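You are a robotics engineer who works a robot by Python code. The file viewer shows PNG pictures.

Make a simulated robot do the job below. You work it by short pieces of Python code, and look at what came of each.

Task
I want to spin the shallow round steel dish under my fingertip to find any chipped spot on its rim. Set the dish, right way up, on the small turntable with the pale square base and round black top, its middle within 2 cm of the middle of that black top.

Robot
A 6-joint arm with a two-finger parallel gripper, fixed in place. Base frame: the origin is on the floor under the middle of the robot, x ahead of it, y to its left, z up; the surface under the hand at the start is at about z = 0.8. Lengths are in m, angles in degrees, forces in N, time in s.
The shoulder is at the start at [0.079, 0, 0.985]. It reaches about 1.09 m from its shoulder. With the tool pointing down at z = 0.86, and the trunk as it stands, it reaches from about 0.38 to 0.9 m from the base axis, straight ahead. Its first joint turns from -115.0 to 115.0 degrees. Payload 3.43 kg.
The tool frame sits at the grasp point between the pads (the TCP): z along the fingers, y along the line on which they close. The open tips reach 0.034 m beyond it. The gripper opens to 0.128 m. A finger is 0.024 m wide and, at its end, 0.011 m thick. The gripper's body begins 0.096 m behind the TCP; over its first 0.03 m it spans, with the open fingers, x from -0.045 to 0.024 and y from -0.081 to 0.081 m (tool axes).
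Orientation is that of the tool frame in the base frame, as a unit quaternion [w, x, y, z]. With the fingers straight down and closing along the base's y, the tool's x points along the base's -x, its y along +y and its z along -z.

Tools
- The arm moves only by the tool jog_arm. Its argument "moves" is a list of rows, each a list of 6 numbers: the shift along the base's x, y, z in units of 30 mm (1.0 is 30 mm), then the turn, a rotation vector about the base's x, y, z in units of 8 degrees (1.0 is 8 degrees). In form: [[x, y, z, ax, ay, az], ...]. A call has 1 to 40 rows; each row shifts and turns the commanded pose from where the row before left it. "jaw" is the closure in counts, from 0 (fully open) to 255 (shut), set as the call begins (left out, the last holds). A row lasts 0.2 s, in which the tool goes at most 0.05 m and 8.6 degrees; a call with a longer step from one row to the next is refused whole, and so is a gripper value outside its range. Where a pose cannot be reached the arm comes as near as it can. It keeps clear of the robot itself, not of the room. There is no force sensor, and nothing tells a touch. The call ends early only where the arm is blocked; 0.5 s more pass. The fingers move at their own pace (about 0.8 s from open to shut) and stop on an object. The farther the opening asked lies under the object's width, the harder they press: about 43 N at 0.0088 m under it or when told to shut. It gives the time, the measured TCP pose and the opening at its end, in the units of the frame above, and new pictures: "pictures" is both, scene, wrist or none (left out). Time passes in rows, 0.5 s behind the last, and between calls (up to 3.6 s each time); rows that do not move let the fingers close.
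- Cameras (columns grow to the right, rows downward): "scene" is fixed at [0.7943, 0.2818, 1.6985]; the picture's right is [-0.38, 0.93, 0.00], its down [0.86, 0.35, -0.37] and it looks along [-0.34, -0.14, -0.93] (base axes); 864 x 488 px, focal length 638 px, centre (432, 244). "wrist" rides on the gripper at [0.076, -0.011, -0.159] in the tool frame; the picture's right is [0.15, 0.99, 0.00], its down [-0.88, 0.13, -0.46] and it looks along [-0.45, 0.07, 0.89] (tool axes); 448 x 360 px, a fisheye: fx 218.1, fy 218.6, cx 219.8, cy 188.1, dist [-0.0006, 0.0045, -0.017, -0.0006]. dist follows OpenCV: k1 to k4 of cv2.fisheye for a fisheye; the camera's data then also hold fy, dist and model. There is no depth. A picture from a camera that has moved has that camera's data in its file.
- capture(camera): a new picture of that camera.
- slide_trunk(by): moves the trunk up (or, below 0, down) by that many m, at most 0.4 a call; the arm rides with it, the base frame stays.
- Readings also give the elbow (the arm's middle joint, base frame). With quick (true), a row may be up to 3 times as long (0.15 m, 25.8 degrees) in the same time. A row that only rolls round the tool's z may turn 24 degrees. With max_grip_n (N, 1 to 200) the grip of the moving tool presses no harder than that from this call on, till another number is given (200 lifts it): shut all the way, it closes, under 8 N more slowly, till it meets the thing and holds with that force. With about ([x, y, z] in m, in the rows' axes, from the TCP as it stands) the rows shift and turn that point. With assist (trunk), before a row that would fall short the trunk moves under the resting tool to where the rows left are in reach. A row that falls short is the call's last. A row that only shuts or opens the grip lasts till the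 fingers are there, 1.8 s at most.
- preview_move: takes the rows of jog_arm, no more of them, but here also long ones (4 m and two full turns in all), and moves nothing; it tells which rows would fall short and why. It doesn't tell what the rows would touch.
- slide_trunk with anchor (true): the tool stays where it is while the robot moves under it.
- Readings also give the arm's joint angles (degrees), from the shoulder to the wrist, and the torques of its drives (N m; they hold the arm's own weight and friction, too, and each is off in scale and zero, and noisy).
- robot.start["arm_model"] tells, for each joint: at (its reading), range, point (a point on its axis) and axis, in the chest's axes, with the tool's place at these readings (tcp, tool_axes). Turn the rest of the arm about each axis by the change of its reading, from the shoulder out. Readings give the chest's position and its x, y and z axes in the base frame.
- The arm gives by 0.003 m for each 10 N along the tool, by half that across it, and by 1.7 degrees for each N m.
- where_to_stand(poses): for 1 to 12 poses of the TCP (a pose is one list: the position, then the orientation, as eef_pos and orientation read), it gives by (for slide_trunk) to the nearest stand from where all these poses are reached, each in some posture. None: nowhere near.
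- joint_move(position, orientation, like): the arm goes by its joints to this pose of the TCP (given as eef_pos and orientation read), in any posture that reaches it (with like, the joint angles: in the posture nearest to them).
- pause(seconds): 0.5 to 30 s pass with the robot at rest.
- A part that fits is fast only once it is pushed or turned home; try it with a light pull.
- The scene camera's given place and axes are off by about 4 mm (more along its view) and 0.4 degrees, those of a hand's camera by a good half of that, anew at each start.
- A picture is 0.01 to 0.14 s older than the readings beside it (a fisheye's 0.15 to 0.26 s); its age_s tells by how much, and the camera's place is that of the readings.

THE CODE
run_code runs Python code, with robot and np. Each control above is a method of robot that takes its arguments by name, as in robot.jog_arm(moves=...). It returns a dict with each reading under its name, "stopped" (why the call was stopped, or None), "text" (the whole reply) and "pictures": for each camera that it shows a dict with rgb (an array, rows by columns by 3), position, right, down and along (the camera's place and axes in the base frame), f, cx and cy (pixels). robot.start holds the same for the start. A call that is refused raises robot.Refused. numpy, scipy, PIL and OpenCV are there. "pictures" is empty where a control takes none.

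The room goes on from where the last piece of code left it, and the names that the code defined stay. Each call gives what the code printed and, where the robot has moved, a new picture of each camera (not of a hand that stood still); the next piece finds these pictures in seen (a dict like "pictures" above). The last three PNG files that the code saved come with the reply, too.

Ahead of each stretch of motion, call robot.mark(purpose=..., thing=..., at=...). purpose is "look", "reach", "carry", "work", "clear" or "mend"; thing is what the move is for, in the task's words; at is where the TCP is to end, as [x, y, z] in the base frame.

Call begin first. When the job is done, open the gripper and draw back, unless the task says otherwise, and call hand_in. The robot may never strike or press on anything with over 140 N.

Request:
begin()

```text
The code runs in /workdir/runs/start0.
clock: 0.0
eef_pos: [0.5507, 0.1371, 1.0394]
orientation: [0.001, 0.0, 1.0, 0.0]
width: 0.1278
joint angles: [-16.1, 5.9, 0.0, 104.6, 0.0, 69.6, 16.1]
joint torques: [0.06, -18.49, -0.3, -10.79, -0.12, 0.01, -0.03]
elbow: [0.16, 0.023, 1.3968]
trunk travel left (down, up): [-0.5, 0.29]
chest position: [0.0793, 0.0001, 0.9854]
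chest axes: [[1.0, 0.0, 0.0], [0.0, 1.0, 0.0], [0.0, 0.0, 1.0]]
at 0 s; pictures: scene, wrist
```

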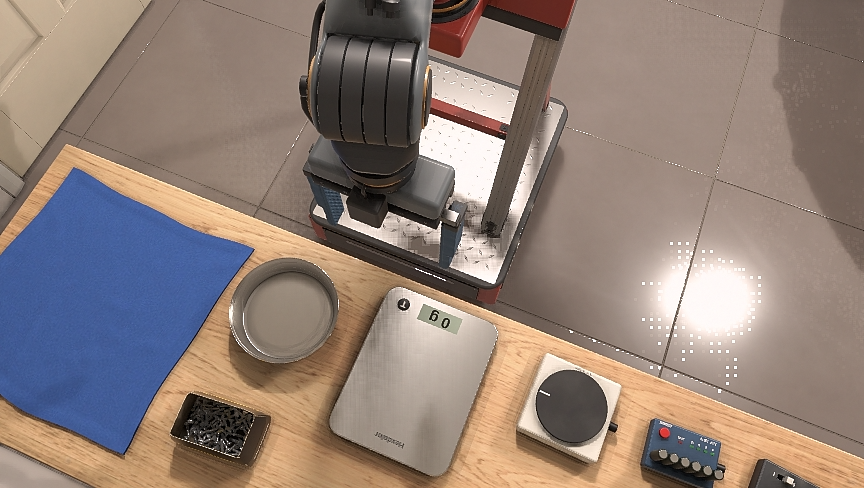

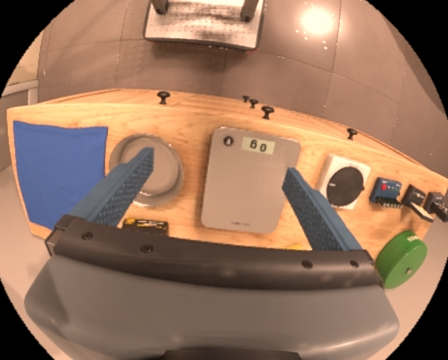

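```python
from PIL import Image
import cv2
s=robot.start
print({k:v for k,v in s.items() if k not in('pictures',)})
for n,p in s['pictures'].items():
    print(n,{k:v for k,v in p.items() if k!='rgb'})
sc=s['pictures']['scene']; wr=s['pictures']['wrist']
def crop(rgb,box,k,name):
    im=Image.fromarray(rgb).crop(box); im=im.resize((im.width*k,im.height*k),Image.BICUBIC); im.save(name)
crop(sc['rgb'],(210,240,360,380),7,'dish.png')
crop(sc['rgb'],(500,335,640,475),7,'tt.png')
crop(wr['rgb'],(0,60,448,300),3,'wr.png')
```

```text
{'stopped': None, 'text': 'clock: 0.0\neef_pos: [0.5507, 0.1371, 1.0394]\norientation: [0.001, 0.0, 1.0, 0.0]\nwidth: 0.1278\njoint angles: [-16.1, 5.9, 0.0, 104.6, 0.0, 69.6, 16.1]\njoint torques: [0.06, -18.49, -0.3, -10.79, -0.12, 0.01, -0.03]\nelbow: [0.16, 0.023, 1.3968]\ntrunk travel left (down, up): [-0.5, 0.29]\nchest position: [0.0793, 0.0001, 0.9854]\nchest axes: [[1.0, 0.0, 0.0], [0.0, 1.0, 0.0], [0.0, 0.0, 1.0]]', 'clock': 0.0, 'eef_pos': [0.5507, 0.1371, 1.0394], 'orientation': [0.001, 0.0, 1.0, 0.0], 'width': 0.1278, 'joint angles': [-16.1, 5.9, 0.0, 104.6, 0.0, 69.6, 16.1], 'joint torques': [0.06, -18.49, -0.3, -10.79, -0.12, 0.01, -0.03], 'elbow': [0.16, 0.023, 1.3968], 'trunk travel left (down, up)': [-0.5, 0.29], 'chest position': [0.0793, 0.0001, 0.9854], 'chest axes': [[1.0, 0.0, 0.0], [0.0, 1.0, 0.0], [0.0, 0.0, 1.0]], 'arm_model': {'at': [-16.13, 5.87, 0.0, 104.56, 0.0, 69.57, 16.14], 'range': [[-112.0, 112.0], [-18.0, 155.0], [0.0, 0.0], [2.0, 147.0], [-164.0, 164.0], [-115.0, 115.0], [-172.0, 172.0]], 'point': [[0.0, 0.0, -0.0999], [0.0, 0.0, 0.0001], [0.0123, 0.0035, 0.1254], [0.0804, 0.0232, 0.4137], [0.2152, 0.0622, 0.4053], [0.4723, 0.1366, 0.3056], [0.4723, 0.1366, 0.2356]], 'axis': [[0.0, 0.0, -1.0], [-0.2779, 0.9606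, 0.0], [0.0, 0.0, 0.0], [-0.2779, 0.9606, 0.0], [0.9002, 0.2604, -0.3489], [-0.2779, 0.9606, 0.0], [0.0001, 0.0, -1.0]], 'slides': [False, False, False, False, False, False, False], 'tcp': [0.4723, 0.1366, 0.0546], 'tool_axes': [[-1.0, 0.0, -0.0001], [0.0, 1.0, 0.0], [0.0001, 0.0, -1.0]]}}
scene {'position': array([0.7943, 0.2818, 1.6985]), 'right': array([-0.379 ,  0.9254,  0.    ]), 'down': array([ 0.8596,  0.3521, -0.3702]), 'along': array([-0.3426, -0.1403, -0.929 ]), 'f': 638.4, 'cx': 432.0, 'cy': 244.0, 'age_s': 0.047}
wrist {'position': array([0.4742, 0.1253, 1.1988]), 'right': array([-1.467e-01,  9.892e-01, -1.000e-04]), 'down': array([0.8807, 0.1306, 0.4554]), 'along': array([ 0.4505,  0.0667, -0.8903]), 'f': 218.1, 'cx': 219.8, 'cy': 188.1, 'fy': 218.6, 'dist': array([-0.0006,  0.0045, -0.017 , -0.0006]), 'model': 'fisheye', 'age_s': 0.241}
at 0 s; pictures: dish.png, tt.png, wr.png
```

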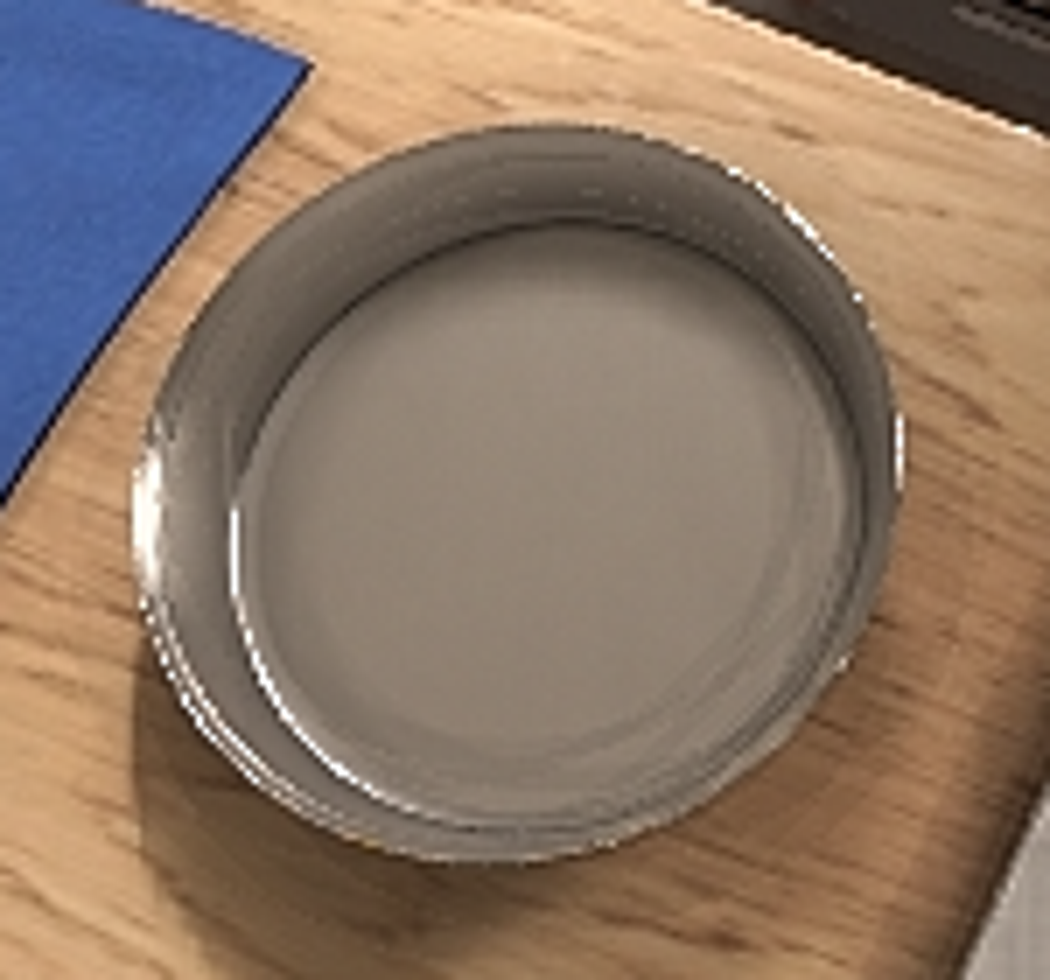

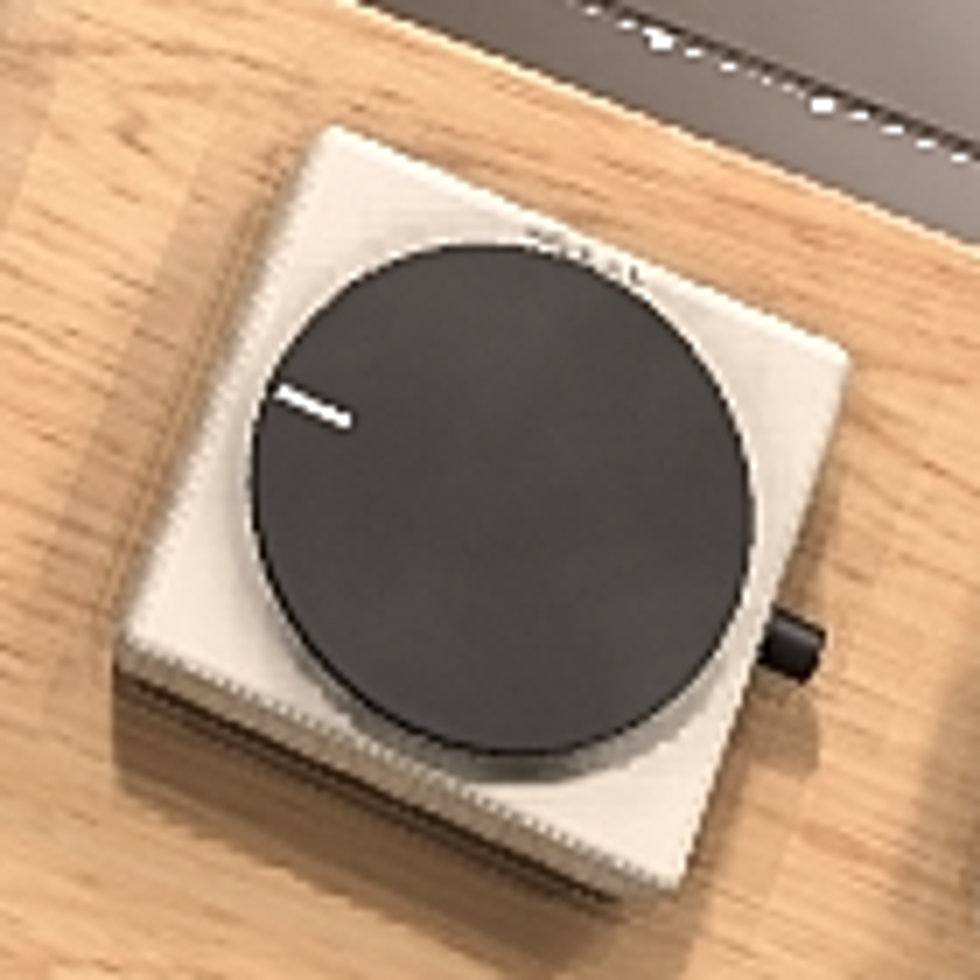

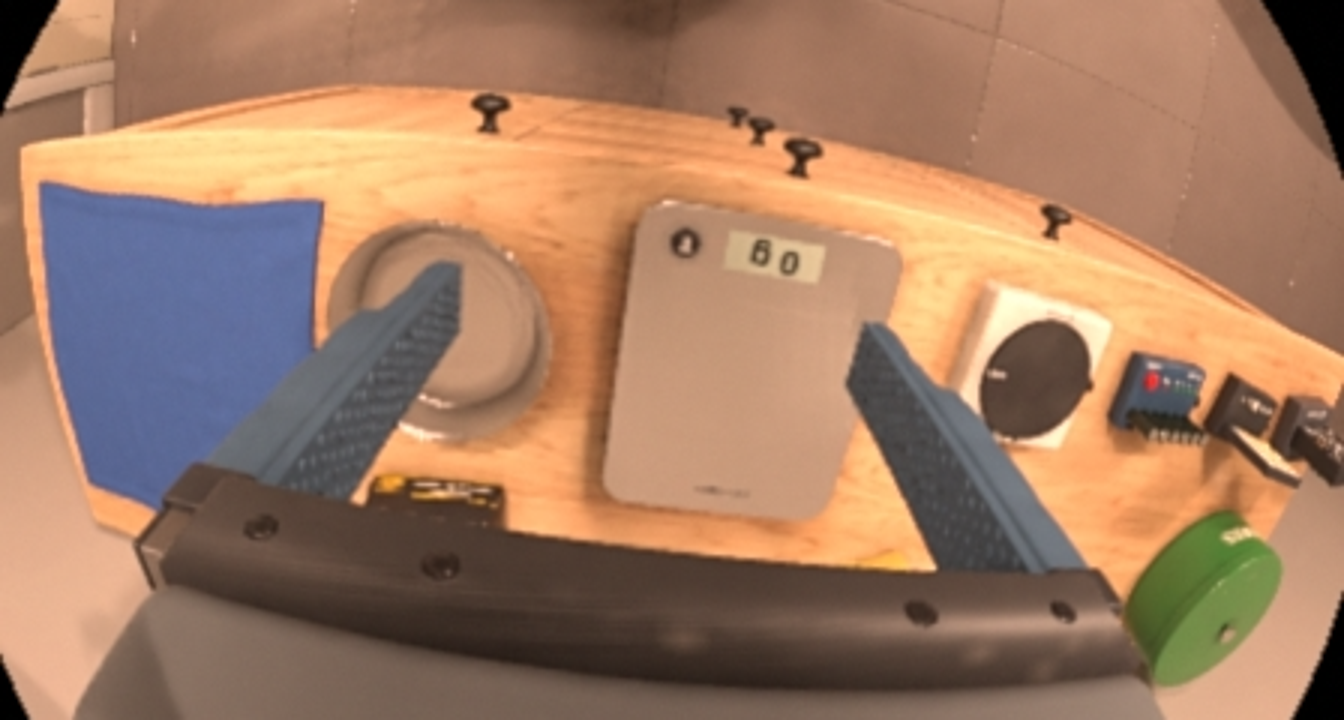

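```python
def ray(c,u,v):
    if c.get('model')=='fisheye':
        K=np.array([[c['f'],0,c['cx']],[0,c['fy'],c['cy']],[0,0,1.]])
        x,y=cv2.fisheye.undistortPoints(np.array([[[u,v]]],float),K,np.array(c['dist'],float))[0,0]
    else:
        x,y=(u-c['cx'])/c['f'],(v-c['cy'])/c['f']
    d=x*np.array(c['right'])+y*np.array(c['down'])+np.array(c['along'])
    return np.array(c['position']),d/np.linalg.norm(d)
def proj(c,P):
    P=np.atleast_2d(P)-np.array(c['position'])
    X=np.stack([P@c['right'],P@c['down'],P@c['along']],1)
    if c.get('model')=='fisheye':
        r=np.hypot(X[:,0],X[:,1]); th=np.arctan2(r,X[:,2]); k=c['dist']
        td=th*(1+k[0]*th**2+k[1]*th**4+k[2]*th**6+k[3]*th**8)
        return np.stack([c['cx']+c['f']*td*X[:,0]/r,c['cy']+c['fy']*td*X[:,1]/r],1)
    return np.stack([c['cx']+c['f']*X[:,0]/X[:,2],c['cy']+c['f']*X[:,1]/X[:,2]],1)
def onz(c,u,v,z):
    o,d=ray(c,u,v); return o+d*(z-o[2])/d[2]
def tri(*obs):
    A=np.zeros((3,3));b=np.zeros(3);R=[]
    for c,u,v in obs:
        o,d=ray(c,u,v);M=np.eye(3)-np.outer(d,d);A+=M;b+=M@o;R.append((o,M))
    p=np.linalg.solve(A,b); return p.round(4),[round(float(np.linalg.norm(M@(p-o))),4) for o,M in R]
W=lambda x,y:(wr,x/3-.5,60+y/3-.5)
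T=lambda x,y:(sc,500+x/7-.5,335+y/7-.5)
D=lambda x,y:(sc,210+x/7-.5,240+y/7-.5)
print('cloth corner',tri(D(312,66),W(325,202)))
print('cloth corner2',tri((sc,75,168),W(41,183)))
print('table corner',tri((sc,66,144.5),W(22,150)))
print('tare',tri((sc,403.5,304),W(685,243)))
print('tt mark',tri(T(315,406),W(996,375)))
print('tt corner',tri(T(332,126),W(990,284)))
print('tt corner',tri(T(850,355),W(1111,323)))
print('tt corner',tri(T(678,888),W(1059,447)))
print('red',tri((sc,664.5,432.5),W(1152,381)))
crop(wr['rgb'],(100,120,200,220),10,'wd.png')
crop(wr['rgb'],(305,140,385,220),12,'wt.png')
crop(sc['rgb'],(0,130,864,488),2,'sc.png')
```

```text
cloth corner (array([ 0.5732, -0.0947,  0.797 ]), [0.0058, 0.0058])
cloth corner2 (array([ 0.5587, -0.4325,  0.7889]), [0.005, 0.005])
table corner (array([ 0.5254, -0.4769,  0.7824]), [0.0045, 0.0045])
tare (array([0.5705, 0.1503, 0.8234]), [0.0037, 0.0037])
tt mark (array([0.6159, 0.3716, 0.84  ]), [0.0018, 0.0018])
tt corner (array([0.5597, 0.3581, 0.8191]), [0.0001, 0.0001])
tt corner (array([0.565 , 0.4649, 0.8287]), [0.0019, 0.0019])
tt corner (array([0.6706, 0.4634, 0.8281]), [0.0026, 0.0026])
red (array([0.6023, 0.5354, 0.8271]), [0.0019, 0.0019])
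at 0 s; pictures: wd.png, wt.png, sc.png
```

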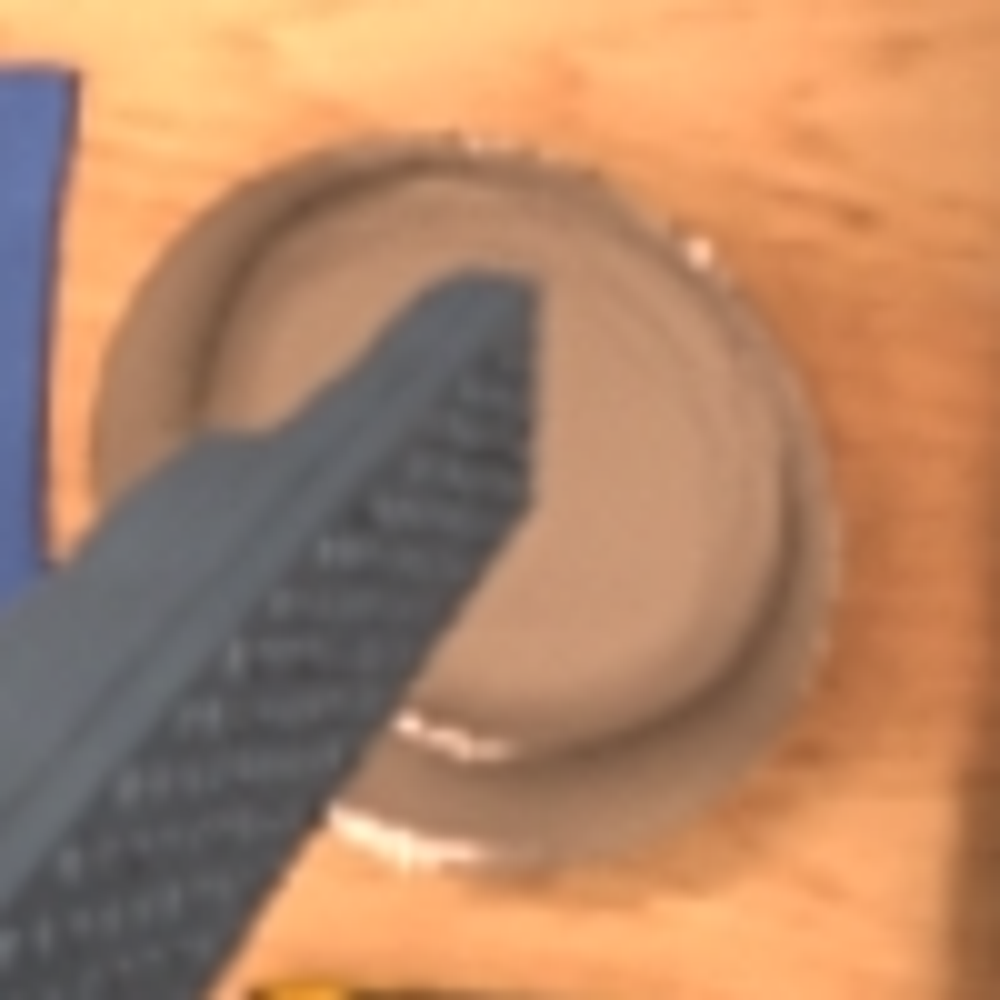

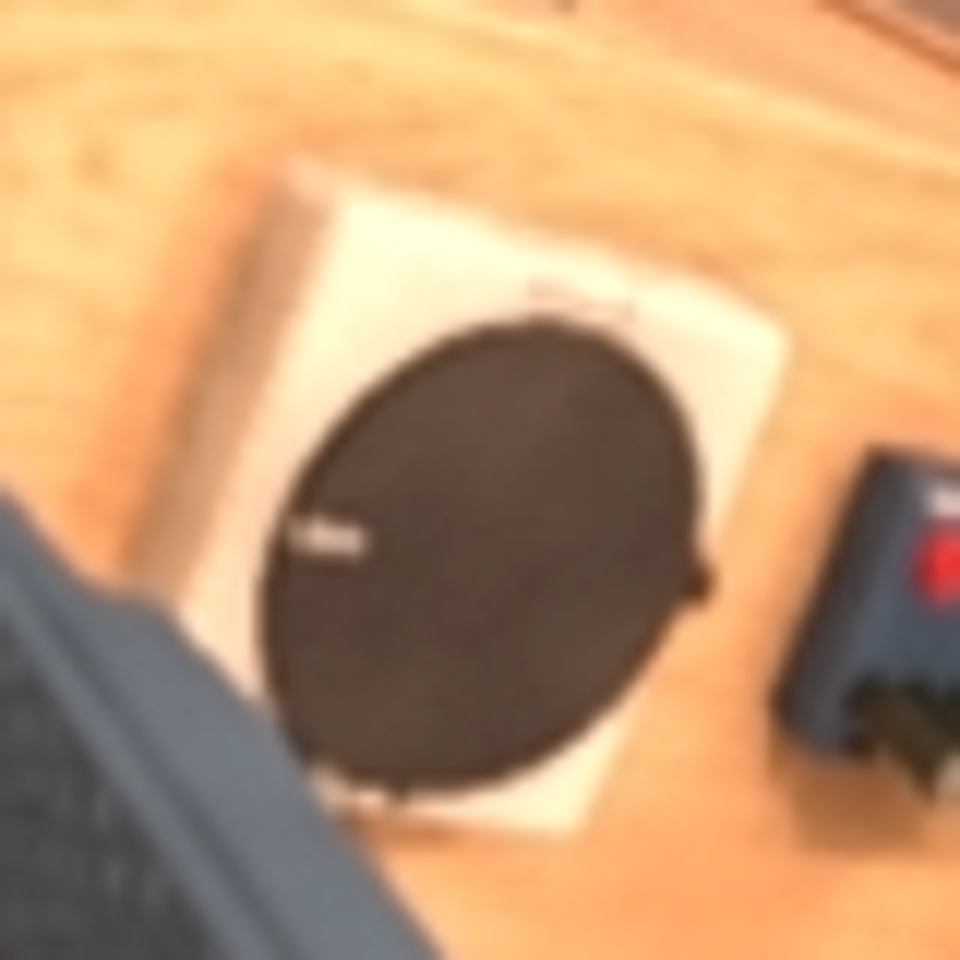

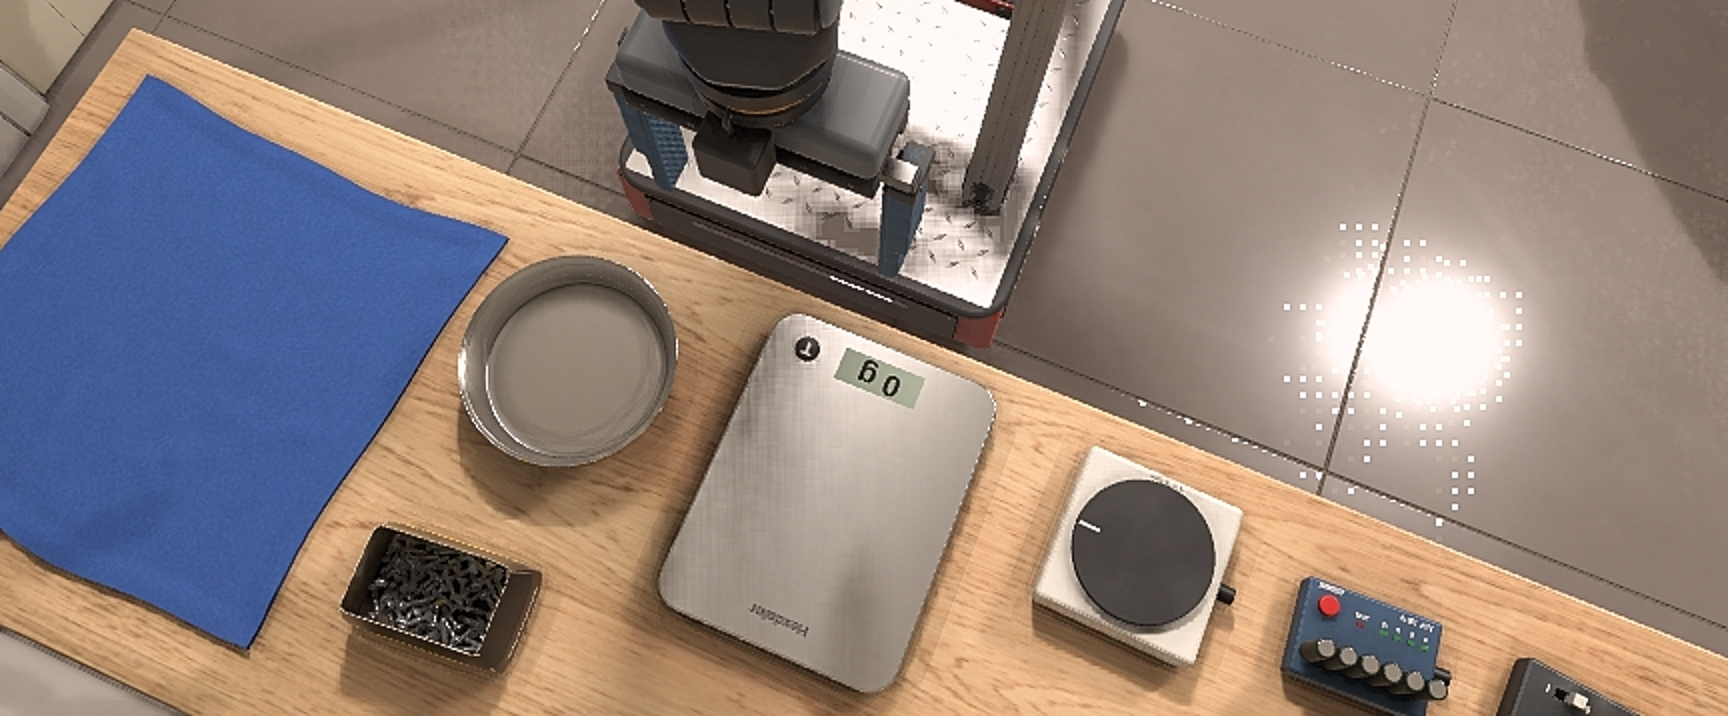

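```python
from scipy.optimize import least_squares
from scipy.spatial.transform import Rotation as Rot
WD=lambda x,y:(wr,100+x/10-.5,120+y/10-.5)
WT=lambda x,y:(wr,305+x/12-.5,140+y/12-.5)
rim=[D(*p) for p in [(550,121),(400,150),(270,240),(175,375),(132,520),(150,650),(240,785),(370,848),(480,865),(620,842),(760,760),(850,650),(906,470),(885,345),(810,215),(690,146)]]+\
    [WD(*p) for p in [(440,132),(300,160),(180,250),(105,370),(92,460),(590,170),(710,255),(800,390),(842,540),(815,670),(720,785),(600,850),(470,870),(350,842)]]
flo=[D(*p) for p in [(570,220),(430,252),(310,350),(245,470),(235,550),(270,685),(350,778),(480,828),(700,250),(810,350),(862,480)]]+\
    [WD(*p) for p in [(440,168),(300,205),(220,310),(198,400),(790,520),(760,650),(660,740),(520,765)]]
top=[T(*p) for p in [(490,243),(380,270),(290,360),(251,480),(275,600),(360,705),(510,757),(640,725),(725,635),(755,520),(720,385),(620,280)]]+\
    [WT(*p) for p in [(540,318),(440,342),(340,430),(275,540),(258,630),(290,740),(430,795),(540,768),(630,690),(700,500),(680,400),(620,342)]]
def cres(q,pts,cams=None):
    out=[]
    for c,u,v in pts:
        if cams: c=cams[id(c)]
        p=onz(c,u,v,q[2]); out.append(np.hypot(p[0]-q[0],p[1]-q[1])-q[3])
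    return np.array(out)
for n,pts,q0 in(('rim',rim,[.63,0,.84,.075]),('floor',flo,[.63,0,.8,.06]),('top',top,[.62,.41,.84,.05])):
    r=least_squares(cres,q0,args=(pts,)); print(n,r.x.round(4),np.std(r.fun).round(4))
def adj(c,d):
    c=dict(c); R=Rot.from_rotvec(d[3:6]).as_matrix()
    c['position']=np.array(c['position'])+d[:3]
    for k in('right','down','along'): c[k]=R@np.array(c[k])
    return c
pairs=[(D(312,66),WD(78,68)),((sc,74.5,167),W(41,183)),((sc,66,144),W(22,150)),((sc,403.2,304),W(685,243)),(T(315,406),WT(328,536)),(T(850,355),WT(792,335)),(T(678,888),WT(577,835)),((sc,664.2,432.5),W(1152,381)),((sc,433.3,315.2),W(760,255)),((sc,445.3,322.5),W(789,263))]
def full(x):
    cams={id(sc):adj(sc,x[:6]),id(wr):adj(wr,x[6:12])}
    r=[x[:3]/.004,x[3:6]/np.radians(.3),x[6:9]/.002,x[9:12]/np.radians(.2)]
    r+=[cres(x[12:16],rim,cams)/.001,cres(x[16:20],flo,cams)/.0015,cres(x[20:24],top,cams)/.001]
    P=x[24:].reshape(-1,3)
    for p,ob in zip(P,pairs):
        for c,u,v in ob: r.append((proj(cams[id(c)],p)[0]-[u,v])/.7)
    r.append([(P[0,2]-P[1,2])/.001,(P[0,2]-P[2,2]-.002)/.002,(P[4,2]-x[22])/.001,(x[18]-P[0,2])/.003])
    return np.concatenate(r)
x0=np.r_[np.zeros(12),[.63,0,.84,.075],[.63,0,.8,.06],[.62,.41,.84,.05],np.concatenate([tri(*p)[0] for p in pairs])]
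r=least_squares(full,x0); x=r.x
sd=np.sqrt(np.diag(np.linalg.inv(r.jac.T@r.jac)))
print(r.cost); print(x[:3].round(4),np.degrees(x[3:6]).round(2),x[6:9].round(4),np.degrees(x[9:12]).round(2))
print(x[12:24].reshape(3,4).round(4)); print(sd[12:24].reshape(3,4).round(4)); print(x[24:].reshape(-1,3).round(4))
```

```text
rim [0.645  0.0021 0.8389 0.076 ] 0.0037
floor [0.6467 0.0032 0.8183 0.0642] 0.003
top [0.6175 0.4101 0.8377 0.0471] 0.0017
36.17580719763224
[ 0.0001  0.0015 -0.0026] [ 0.32 -0.07 -0.06] [-0.     -0.0004  0.0006] [-0.24  0.02  0.  ]
[[0.646  0.0045 0.8355 0.076 ]
 [0.6464 0.0046 0.8093 0.0643]
 [0.6189 0.4162 0.8289 0.0478]]
[[0.0024 0.0026 0.0044 0.0006]
 [0.0025 0.0027 0.0049 0.0007]
 [0.0024 0.0031 0.0043 0.0004]]
[[ 0.5736 -0.09    0.8019]
 [ 0.5591 -0.4167  0.8017]
 [ 0.5277 -0.4553  0.7989]
 [ 0.5714  0.1524  0.8134]
 [ 0.6169  0.378   0.8292]
 [ 0.566   0.4719  0.8212]
 [ 0.6732  0.469   0.8222]
 [ 0.6037  0.5427  0.8186]
 [ 0.5709  0.1986  0.8156]
 [ 0.5736  0.2182  0.8127]]
at 0 s; pictures: none, as the robot has not moved
```

```python
def q2R(q): return Rot.from_quat([q[1],q[2],q[3],q[0]])
def R2q(R): q=R.as_quat(); return [q[3],q[0],q[1],q[2]]
R0=q2R([0,0,1,0])
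def Rtilt(a): return Rot.from_euler('x',a,degrees=True)*R0
def rows_from(ps,Rs):
    return [[float(v) for v in np.r_[(ps[i+1]-ps[i])/.03,np.degrees((Rs[i+1]*Rs[i].inv()).as_rotvec())/8]] for i in range(len(ps)-1)]
def ease(n):
    t=np.linspace(0,1,n+1); return .5-.5*np.cos(np.pi*t)
def bez(C,t):
    C=[np.array(c,float) for c in C]
    while len(C)>1: C=[a*(1-t)+b*t for a,b in zip(C[:-1],C[1:])]
    return C[0]
def path(C,Ra,Rb,n):
    tt=np.linspace(0,1,400); P=np.array([bez(C,t) for t in tt]); L=np.r_[0,np.cumsum(np.linalg.norm(np.diff(P,axis=0),axis=1))]
    e=ease(n); ps=[bez(C,np.interp(u*L[-1],L,tt)) for u in e]
    rv=(Rb*Ra.inv()).as_rotvec(); Rs=[Rot.from_rotvec(rv*u)*Ra for u in e]
    return rows_from(ps,Rs)
tilt=19; Rg=Rtilt(tilt); zt=Rg.apply([0,0,1]); print(zt,Rg.apply([0,1,0]))
dish=np.array([.646,.0045,.8355])
rimp=dish+[0,-.075,0]
grasp=rimp+zt*(.020-.034)
pre=grasp-zt*.06
p0=np.array(s['eef_pos']); Rn=q2R(s['orientation'])
rows=path([p0,pre-zt*.07,pre],Rn,Rg,11)
print(grasp,pre,np.abs(np.array(rows)).max(0))
extra=[list(np.r_[(grasp-pre)/.03,0,0,0]),[0,0,3,0,0,0],[-.9,13.7,0,0,0,0],[0,0,-2,0,0,0]]
print(robot.preview_move(moves=rows+extra)['text'])
```

```text
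[ 0.          0.32556815 -0.94551858] [0.         0.94551858 0.32556815]
[ 0.646      -0.07505795  0.84873726] [ 0.646      -0.09459204  0.90546837] [4.87358154e-01 1.24562518e+00 7.21847867e-01 3.37997628e-01
 2.01979418e-03 3.37997628e-04]
every row is in reach
at 0 s; pictures: scene, wrist
```

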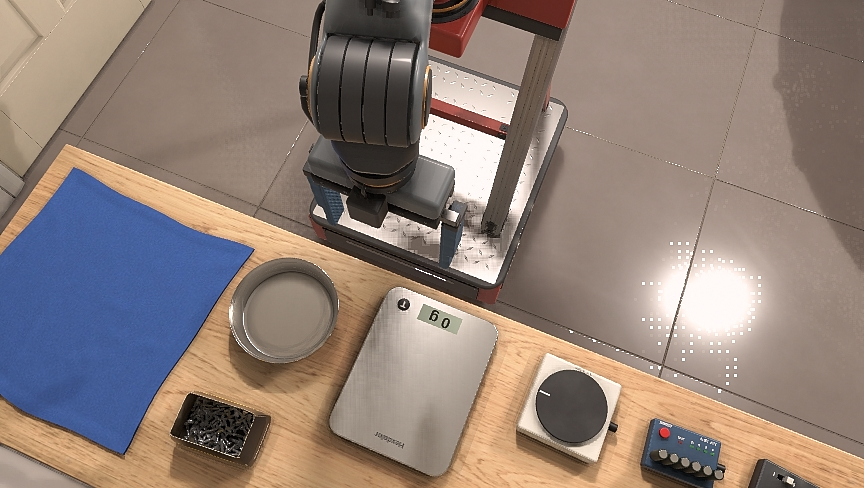

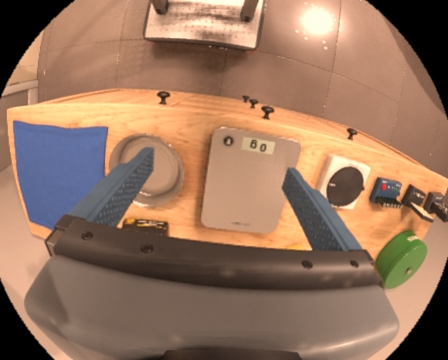

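```python
robot.mark(purpose="reach",thing="shallow round steel dish",at=[float(v) for v in grasp])
r1=robot.jog_arm(moves=rows,jaw=175,pictures="both")
print(r1['text'])
w1=r1['pictures']['wrist']; s1=r1['pictures']['scene']
crop(w1['rgb'],(120,70,400,290),4,'w1.png')
crop(s1['rgb'],(160,160,400,400),4,'s1.png')
```

```text
clock: 2.6
eef_pos: [0.6462, -0.0955, 0.9058]
orientation: [-0.001, -0.001, 0.986, 0.166]
width: 0.0398
joint angles: [17.4, 26.4, 0.0, 97.5, 20.5, 63.7, -27.9]
joint torques: [-0.11, -29.18, -0.08, -9.97, 0.21, 0.07, -0.02]
elbow: [0.2927, -0.0672, 1.34]
joints allow a turn about the tool's z of: [200.0, -140.0]
trunk travel left (down, up): [-0.5, 0.29]
chest position: [0.0793, 0.0001, 0.9854]
chest axes: [[1.0, 0.0, -0.0001], [0.0, 1.0, 0.0], [0.0001, 0.0, 1.0]]
at 3 s; pictures: scene, wrist, w1.png, s1.png
```

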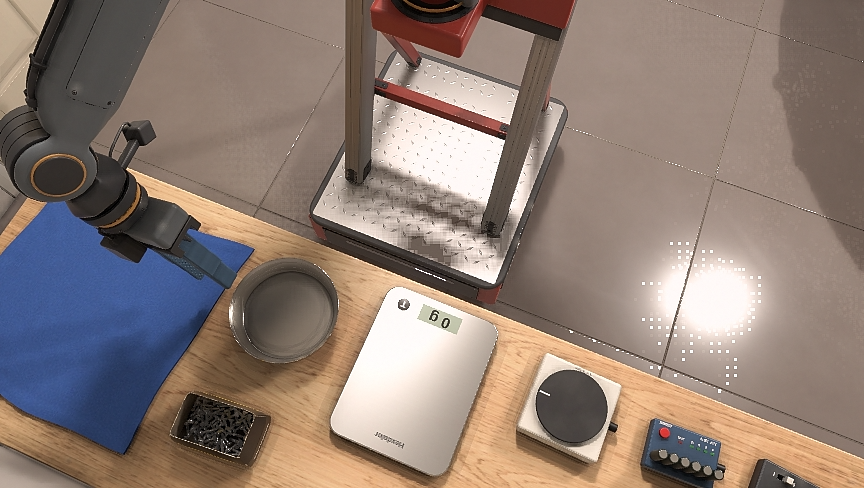

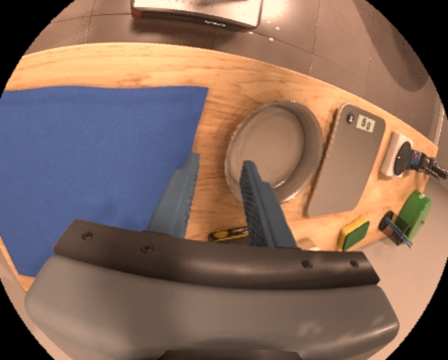

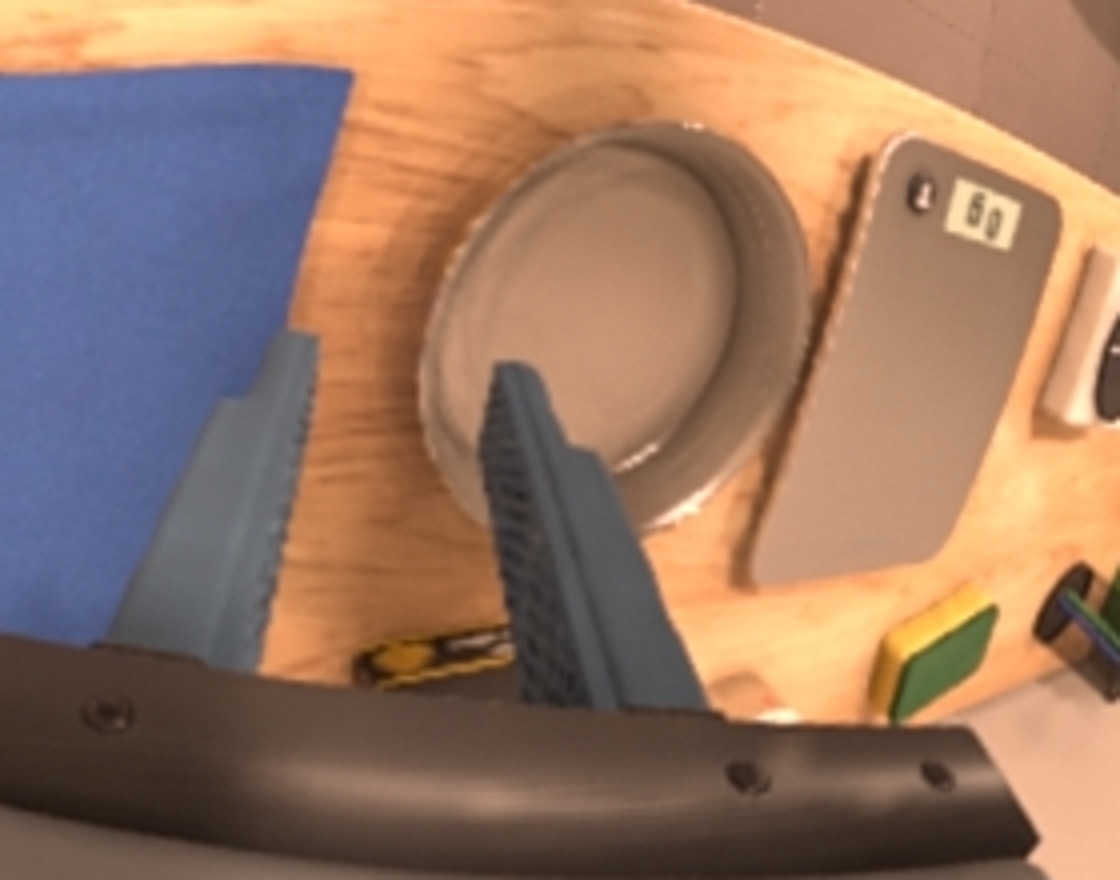

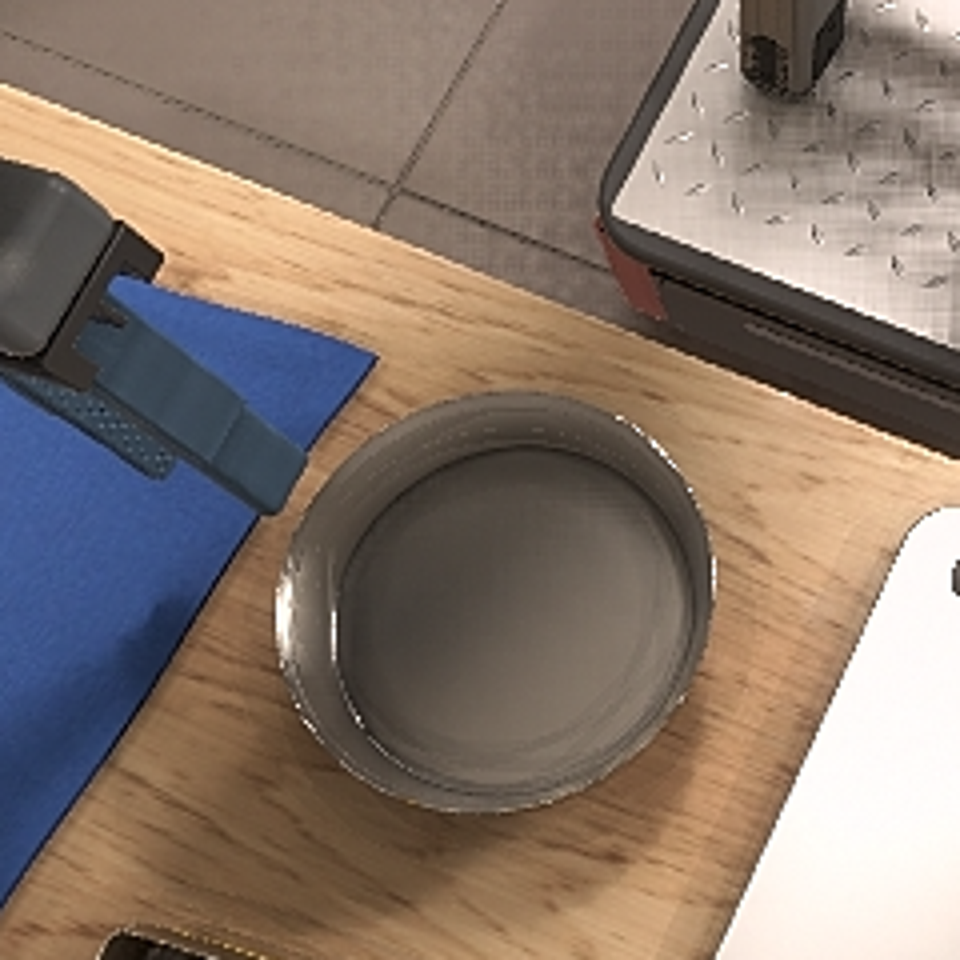

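```python
W1=lambda x,y:(w1,120+x/4-.5,70+y/4-.5)
S1=lambda x,y:(sc,160+x/4-.5,160+y/4-.5)
rim1=[W1(*p) for p in [(660,121),(580,138),(505,190),(450,262),(421,350),(424,430),(455,500),(650,535),(710,503),(775,420),(808,320),(800,230),(760,160)]]
flo1=[W1(*p) for p in [(625,143),(690,172),(730,235),(736,300),(715,370),(660,443),(620,467)]]
pairs2=[list(p) for p in pairs]
pairs2[0].append(W1(354,72)); pairs2[3].append(W1(922,193)); pairs2[8].append(W1(974,210)); pairs2[9].append(W1(994,223))
def adjw(c,d):
    c=dict(c); B=np.stack([c['right'],c['down'],c['along']],1)
    return adj(c,np.r_[B@d[:3],B@d[3:6]])
def tool2w(r,p): return np.array(r['eef_pos'])+q2R(r['orientation']).apply(p)
def full2(x):
    cams={id(sc):adj(sc,x[:6]),id(wr):adjw(wr,x[6:12]),id(w1):adjw(w1,x[6:12])}
    r=[x[:3]/.004,x[3:6]/np.radians(.3),x[6:9]/.002,x[9:12]/np.radians(.2)]
    fl=[x[12],x[13],x[18],x[19]]
    r+=[cres(x[12:16],rim+rim1,cams)/.001,cres(fl,flo+flo1,cams)/.0015,cres(x[20:24],top,cams)/.001,x[16:18]]
    P=x[24:].reshape(-1,3)
    for p,ob in zip(P,pairs2):
        for c,u,v in ob: r.append((proj(cams[id(c)],p)[0]-[u,v])/.7)
    r.append([(P[0,2]-P[1,2])/.001,(P[0,2]-P[2,2]-.002)/.002,(P[4,2]-x[22])/.001])
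    # fingertip of the +y finger in scene
    r.append((proj(cams[id(sc)],tool2w(r1,[0,.02+.006,.034]))[0]-S1(291,487)[1:])/1.5)
    return np.concatenate(r)
x0=x.copy(); x0[6:12]=0; x0[16:18]=0
r=least_squares(full2,x0); x2=r.x
sd=np.sqrt(np.diag(np.linalg.inv(r.jac.T@r.jac)))
print(r.cost,len(r.fun)); print(x2[:3].round(4),np.degrees(x2[3:6]).round(2),x2[6:9].round(4),np.degrees(x2[9:12]).round(2))
print(x2[12:24].reshape(3,4).round(4)); print(sd[12:24].reshape(3,4).round(4)); print(x2[24:].reshape(-1,3).round(4)); print(r.fun[-2:])
scc=adj(sc,x2[:6]); w1c=adjw(w1,x2[6:12])
from PIL import ImageDraw
def circ(c,r,n=60): a=np.linspace(0,2*np.pi,n); return np.stack([c[0]+r*np.cos(a),c[1]+r*np.sin(a),np.full(n,c[2])],1)
def overlay(rgb,cam,box,k,sets,name):
    im=Image.fromarray(rgb).crop(box); im=im.resize((im.width*k,im.height*k),Image.BICUBIC); d=ImageDraw.Draw(im)
    for P,col in sets:
        for u,v in proj(cam,P):
            a,b=(u+.5-box[0])*k,(v+.5-box[1])*k; d.ellipse([a-2,b-2,a+2,b+2],fill=col)
    im.save(name)
tips=np.array([tool2w(r1,[a,b*c,.034]) for a in(-.012,.012) for b in(-1,1) for c in(.02,.031)])
sets=[(circ(x2[12:15],x2[15]),'red'),(circ([x2[12],x2[13],x2[18]],x2[19]),'lime'),(tips,'yellow')]
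overlay(w1['rgb'],w1c,(170,85,340,220),7,sets,'o1.png')
overlay(s1['rgb'],scc,(180,230,350,375),7,sets,'o2.png')
```

```text
43.99059916540999 160
[-0.0018  0.0007 -0.0041] [ 0.54 -0.03  0.24] [-0.0002  0.0015 -0.0027] [-0.14  0.15 -0.24]
[[ 0.6465  0.0087  0.8416  0.0751]
 [-0.      0.      0.8135  0.0636]
 [ 0.6175  0.4164  0.8363  0.0474]]
[[1.5e-03 1.4e-03 1.3e-03 2.0e-04]
 [1.0e+00 1.0e+00 1.5e-03 4.0e-04]
 [1.8e-03 1.7e-03 2.2e-03 3.0e-04]]
[[ 0.5752 -0.086   0.8044]
 [ 0.5621 -0.4103  0.8043]
 [ 0.5312 -0.4487  0.8015]
 [ 0.5718  0.1548  0.8204]
 [ 0.6157  0.3785  0.8366]
 [ 0.5648  0.4713  0.8288]
 [ 0.6711  0.4689  0.8301]
 [ 0.6018  0.5415  0.8267]
 [ 0.5709  0.2005  0.8197]
 [ 0.5736  0.22    0.8196]]
[-0.32696451 -0.33272053]
at 3 s; pictures: o1.png, o2.png
```

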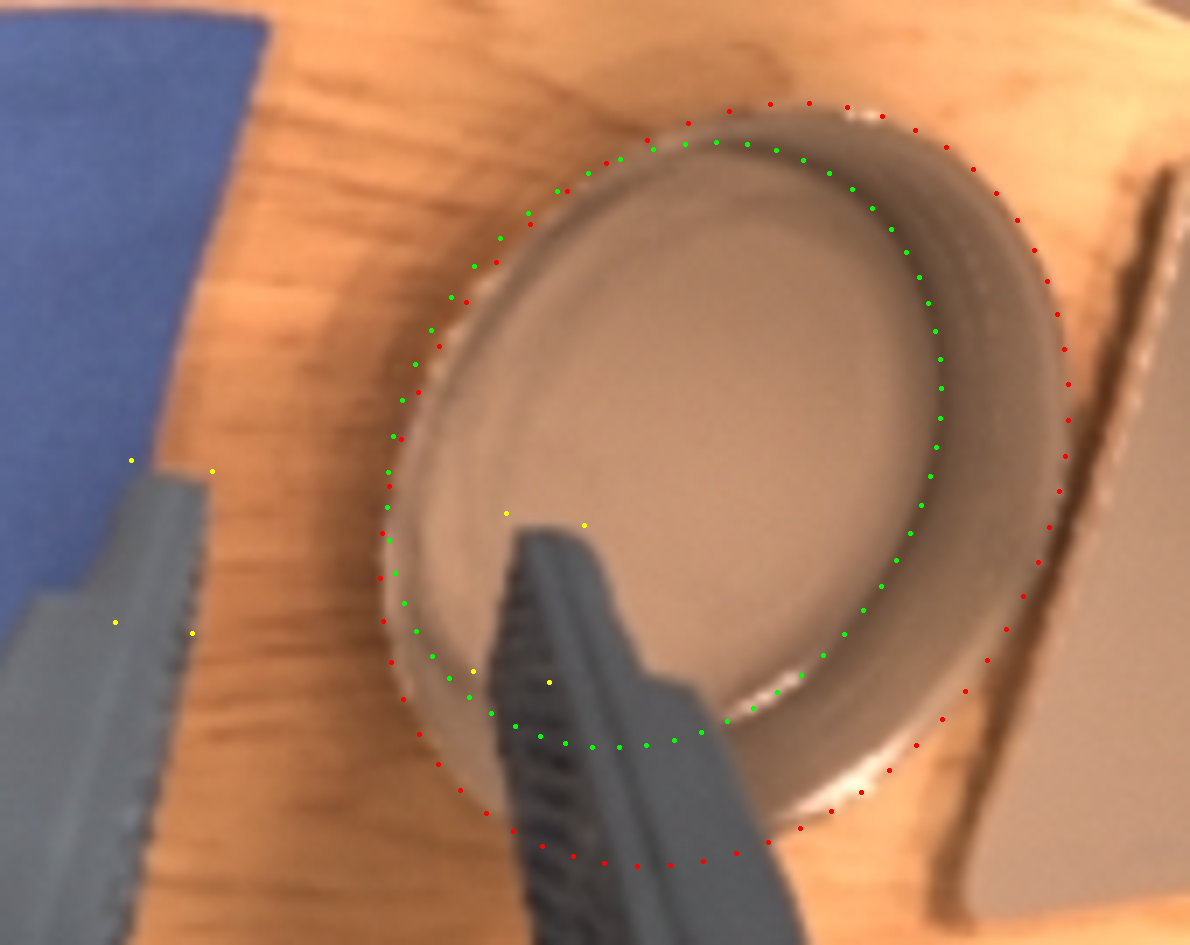

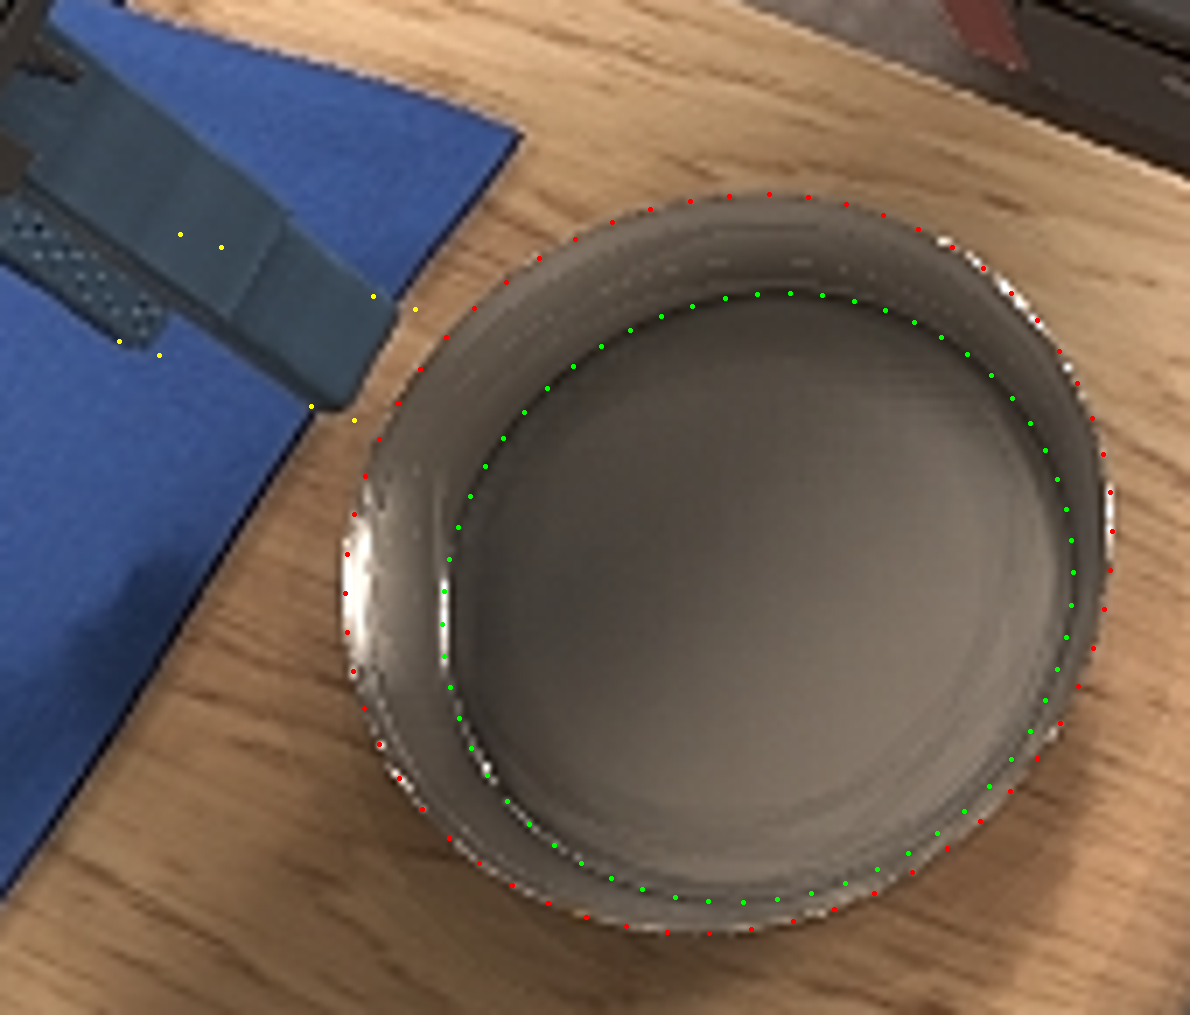

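```python
dish=np.array([.6465,.0085,.8412])
grasp=dish+[0,-.0738,0]+zt*(.022-.034)
print(grasp)
robot.mark(purpose="reach",thing="shallow round steel dish",at=[float(v) for v in grasp])
pc=np.array(r1['eef_pos'])
r2=robot.jog_arm(moves=path([pre,grasp-zt*.03,grasp],Rg,Rg,5))
print(r2['eef_pos'],r2['orientation'],r2['stopped'])
if r2['stopped'] is None and np.linalg.norm(np.array(r2['eef_pos'])-grasp)<.004:
    r3=robot.jog_arm(moves=[[0,0,0,0,0,0]],jaw=255,pictures="both")
    print(r3['text'])
    w3=r3['pictures']['wrist']; s3=r3['pictures']['scene']
    sets=[(circ(x2[12:15],x2[15]),'red'),(circ([x2[12],x2[13],x2[18]],x2[19]),'lime')]
    overlay(w3['rgb'],adjw(w3,x2[6:12]),(170,70,380,260),5,sets,'o1.png')
    overlay(s3['rgb'],scc,(180,230,350,375),6,sets,'o2.png')
```

```text
[ 0.6465     -0.06920682  0.85254622]
[0.6481, -0.0703, 0.8522] [0.0, 0.0, 0.986, 0.166] None
clock: 5.0
eef_pos: [0.6483, -0.0704, 0.8533]
orientation: [0.001, -0.003, 0.986, 0.168]
width: 0.0048
joint angles: [15.1, 29.4, 0.0, 100.9, 22.5, 57.0, -29.0]
joint torques: [1.23, -26.93, 0.1, -8.86, -0.37, -0.32, 0.03]
elbow: [0.3149, -0.0617, 1.3305]
joints allow a turn about the tool's z of: [200.0, -140.0]
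trunk travel left (down, up): [-0.5, 0.29]
chest position: [0.0791, 0.0002, 0.9855]
chest axes: [[1.0, 0.0003, 0.0001], [-0.0003, 1.0, -0.0001], [-0.0001, 0.0001, 1.0]]
at 5 s; pictures: scene, wrist, o1.png, o2.png
```

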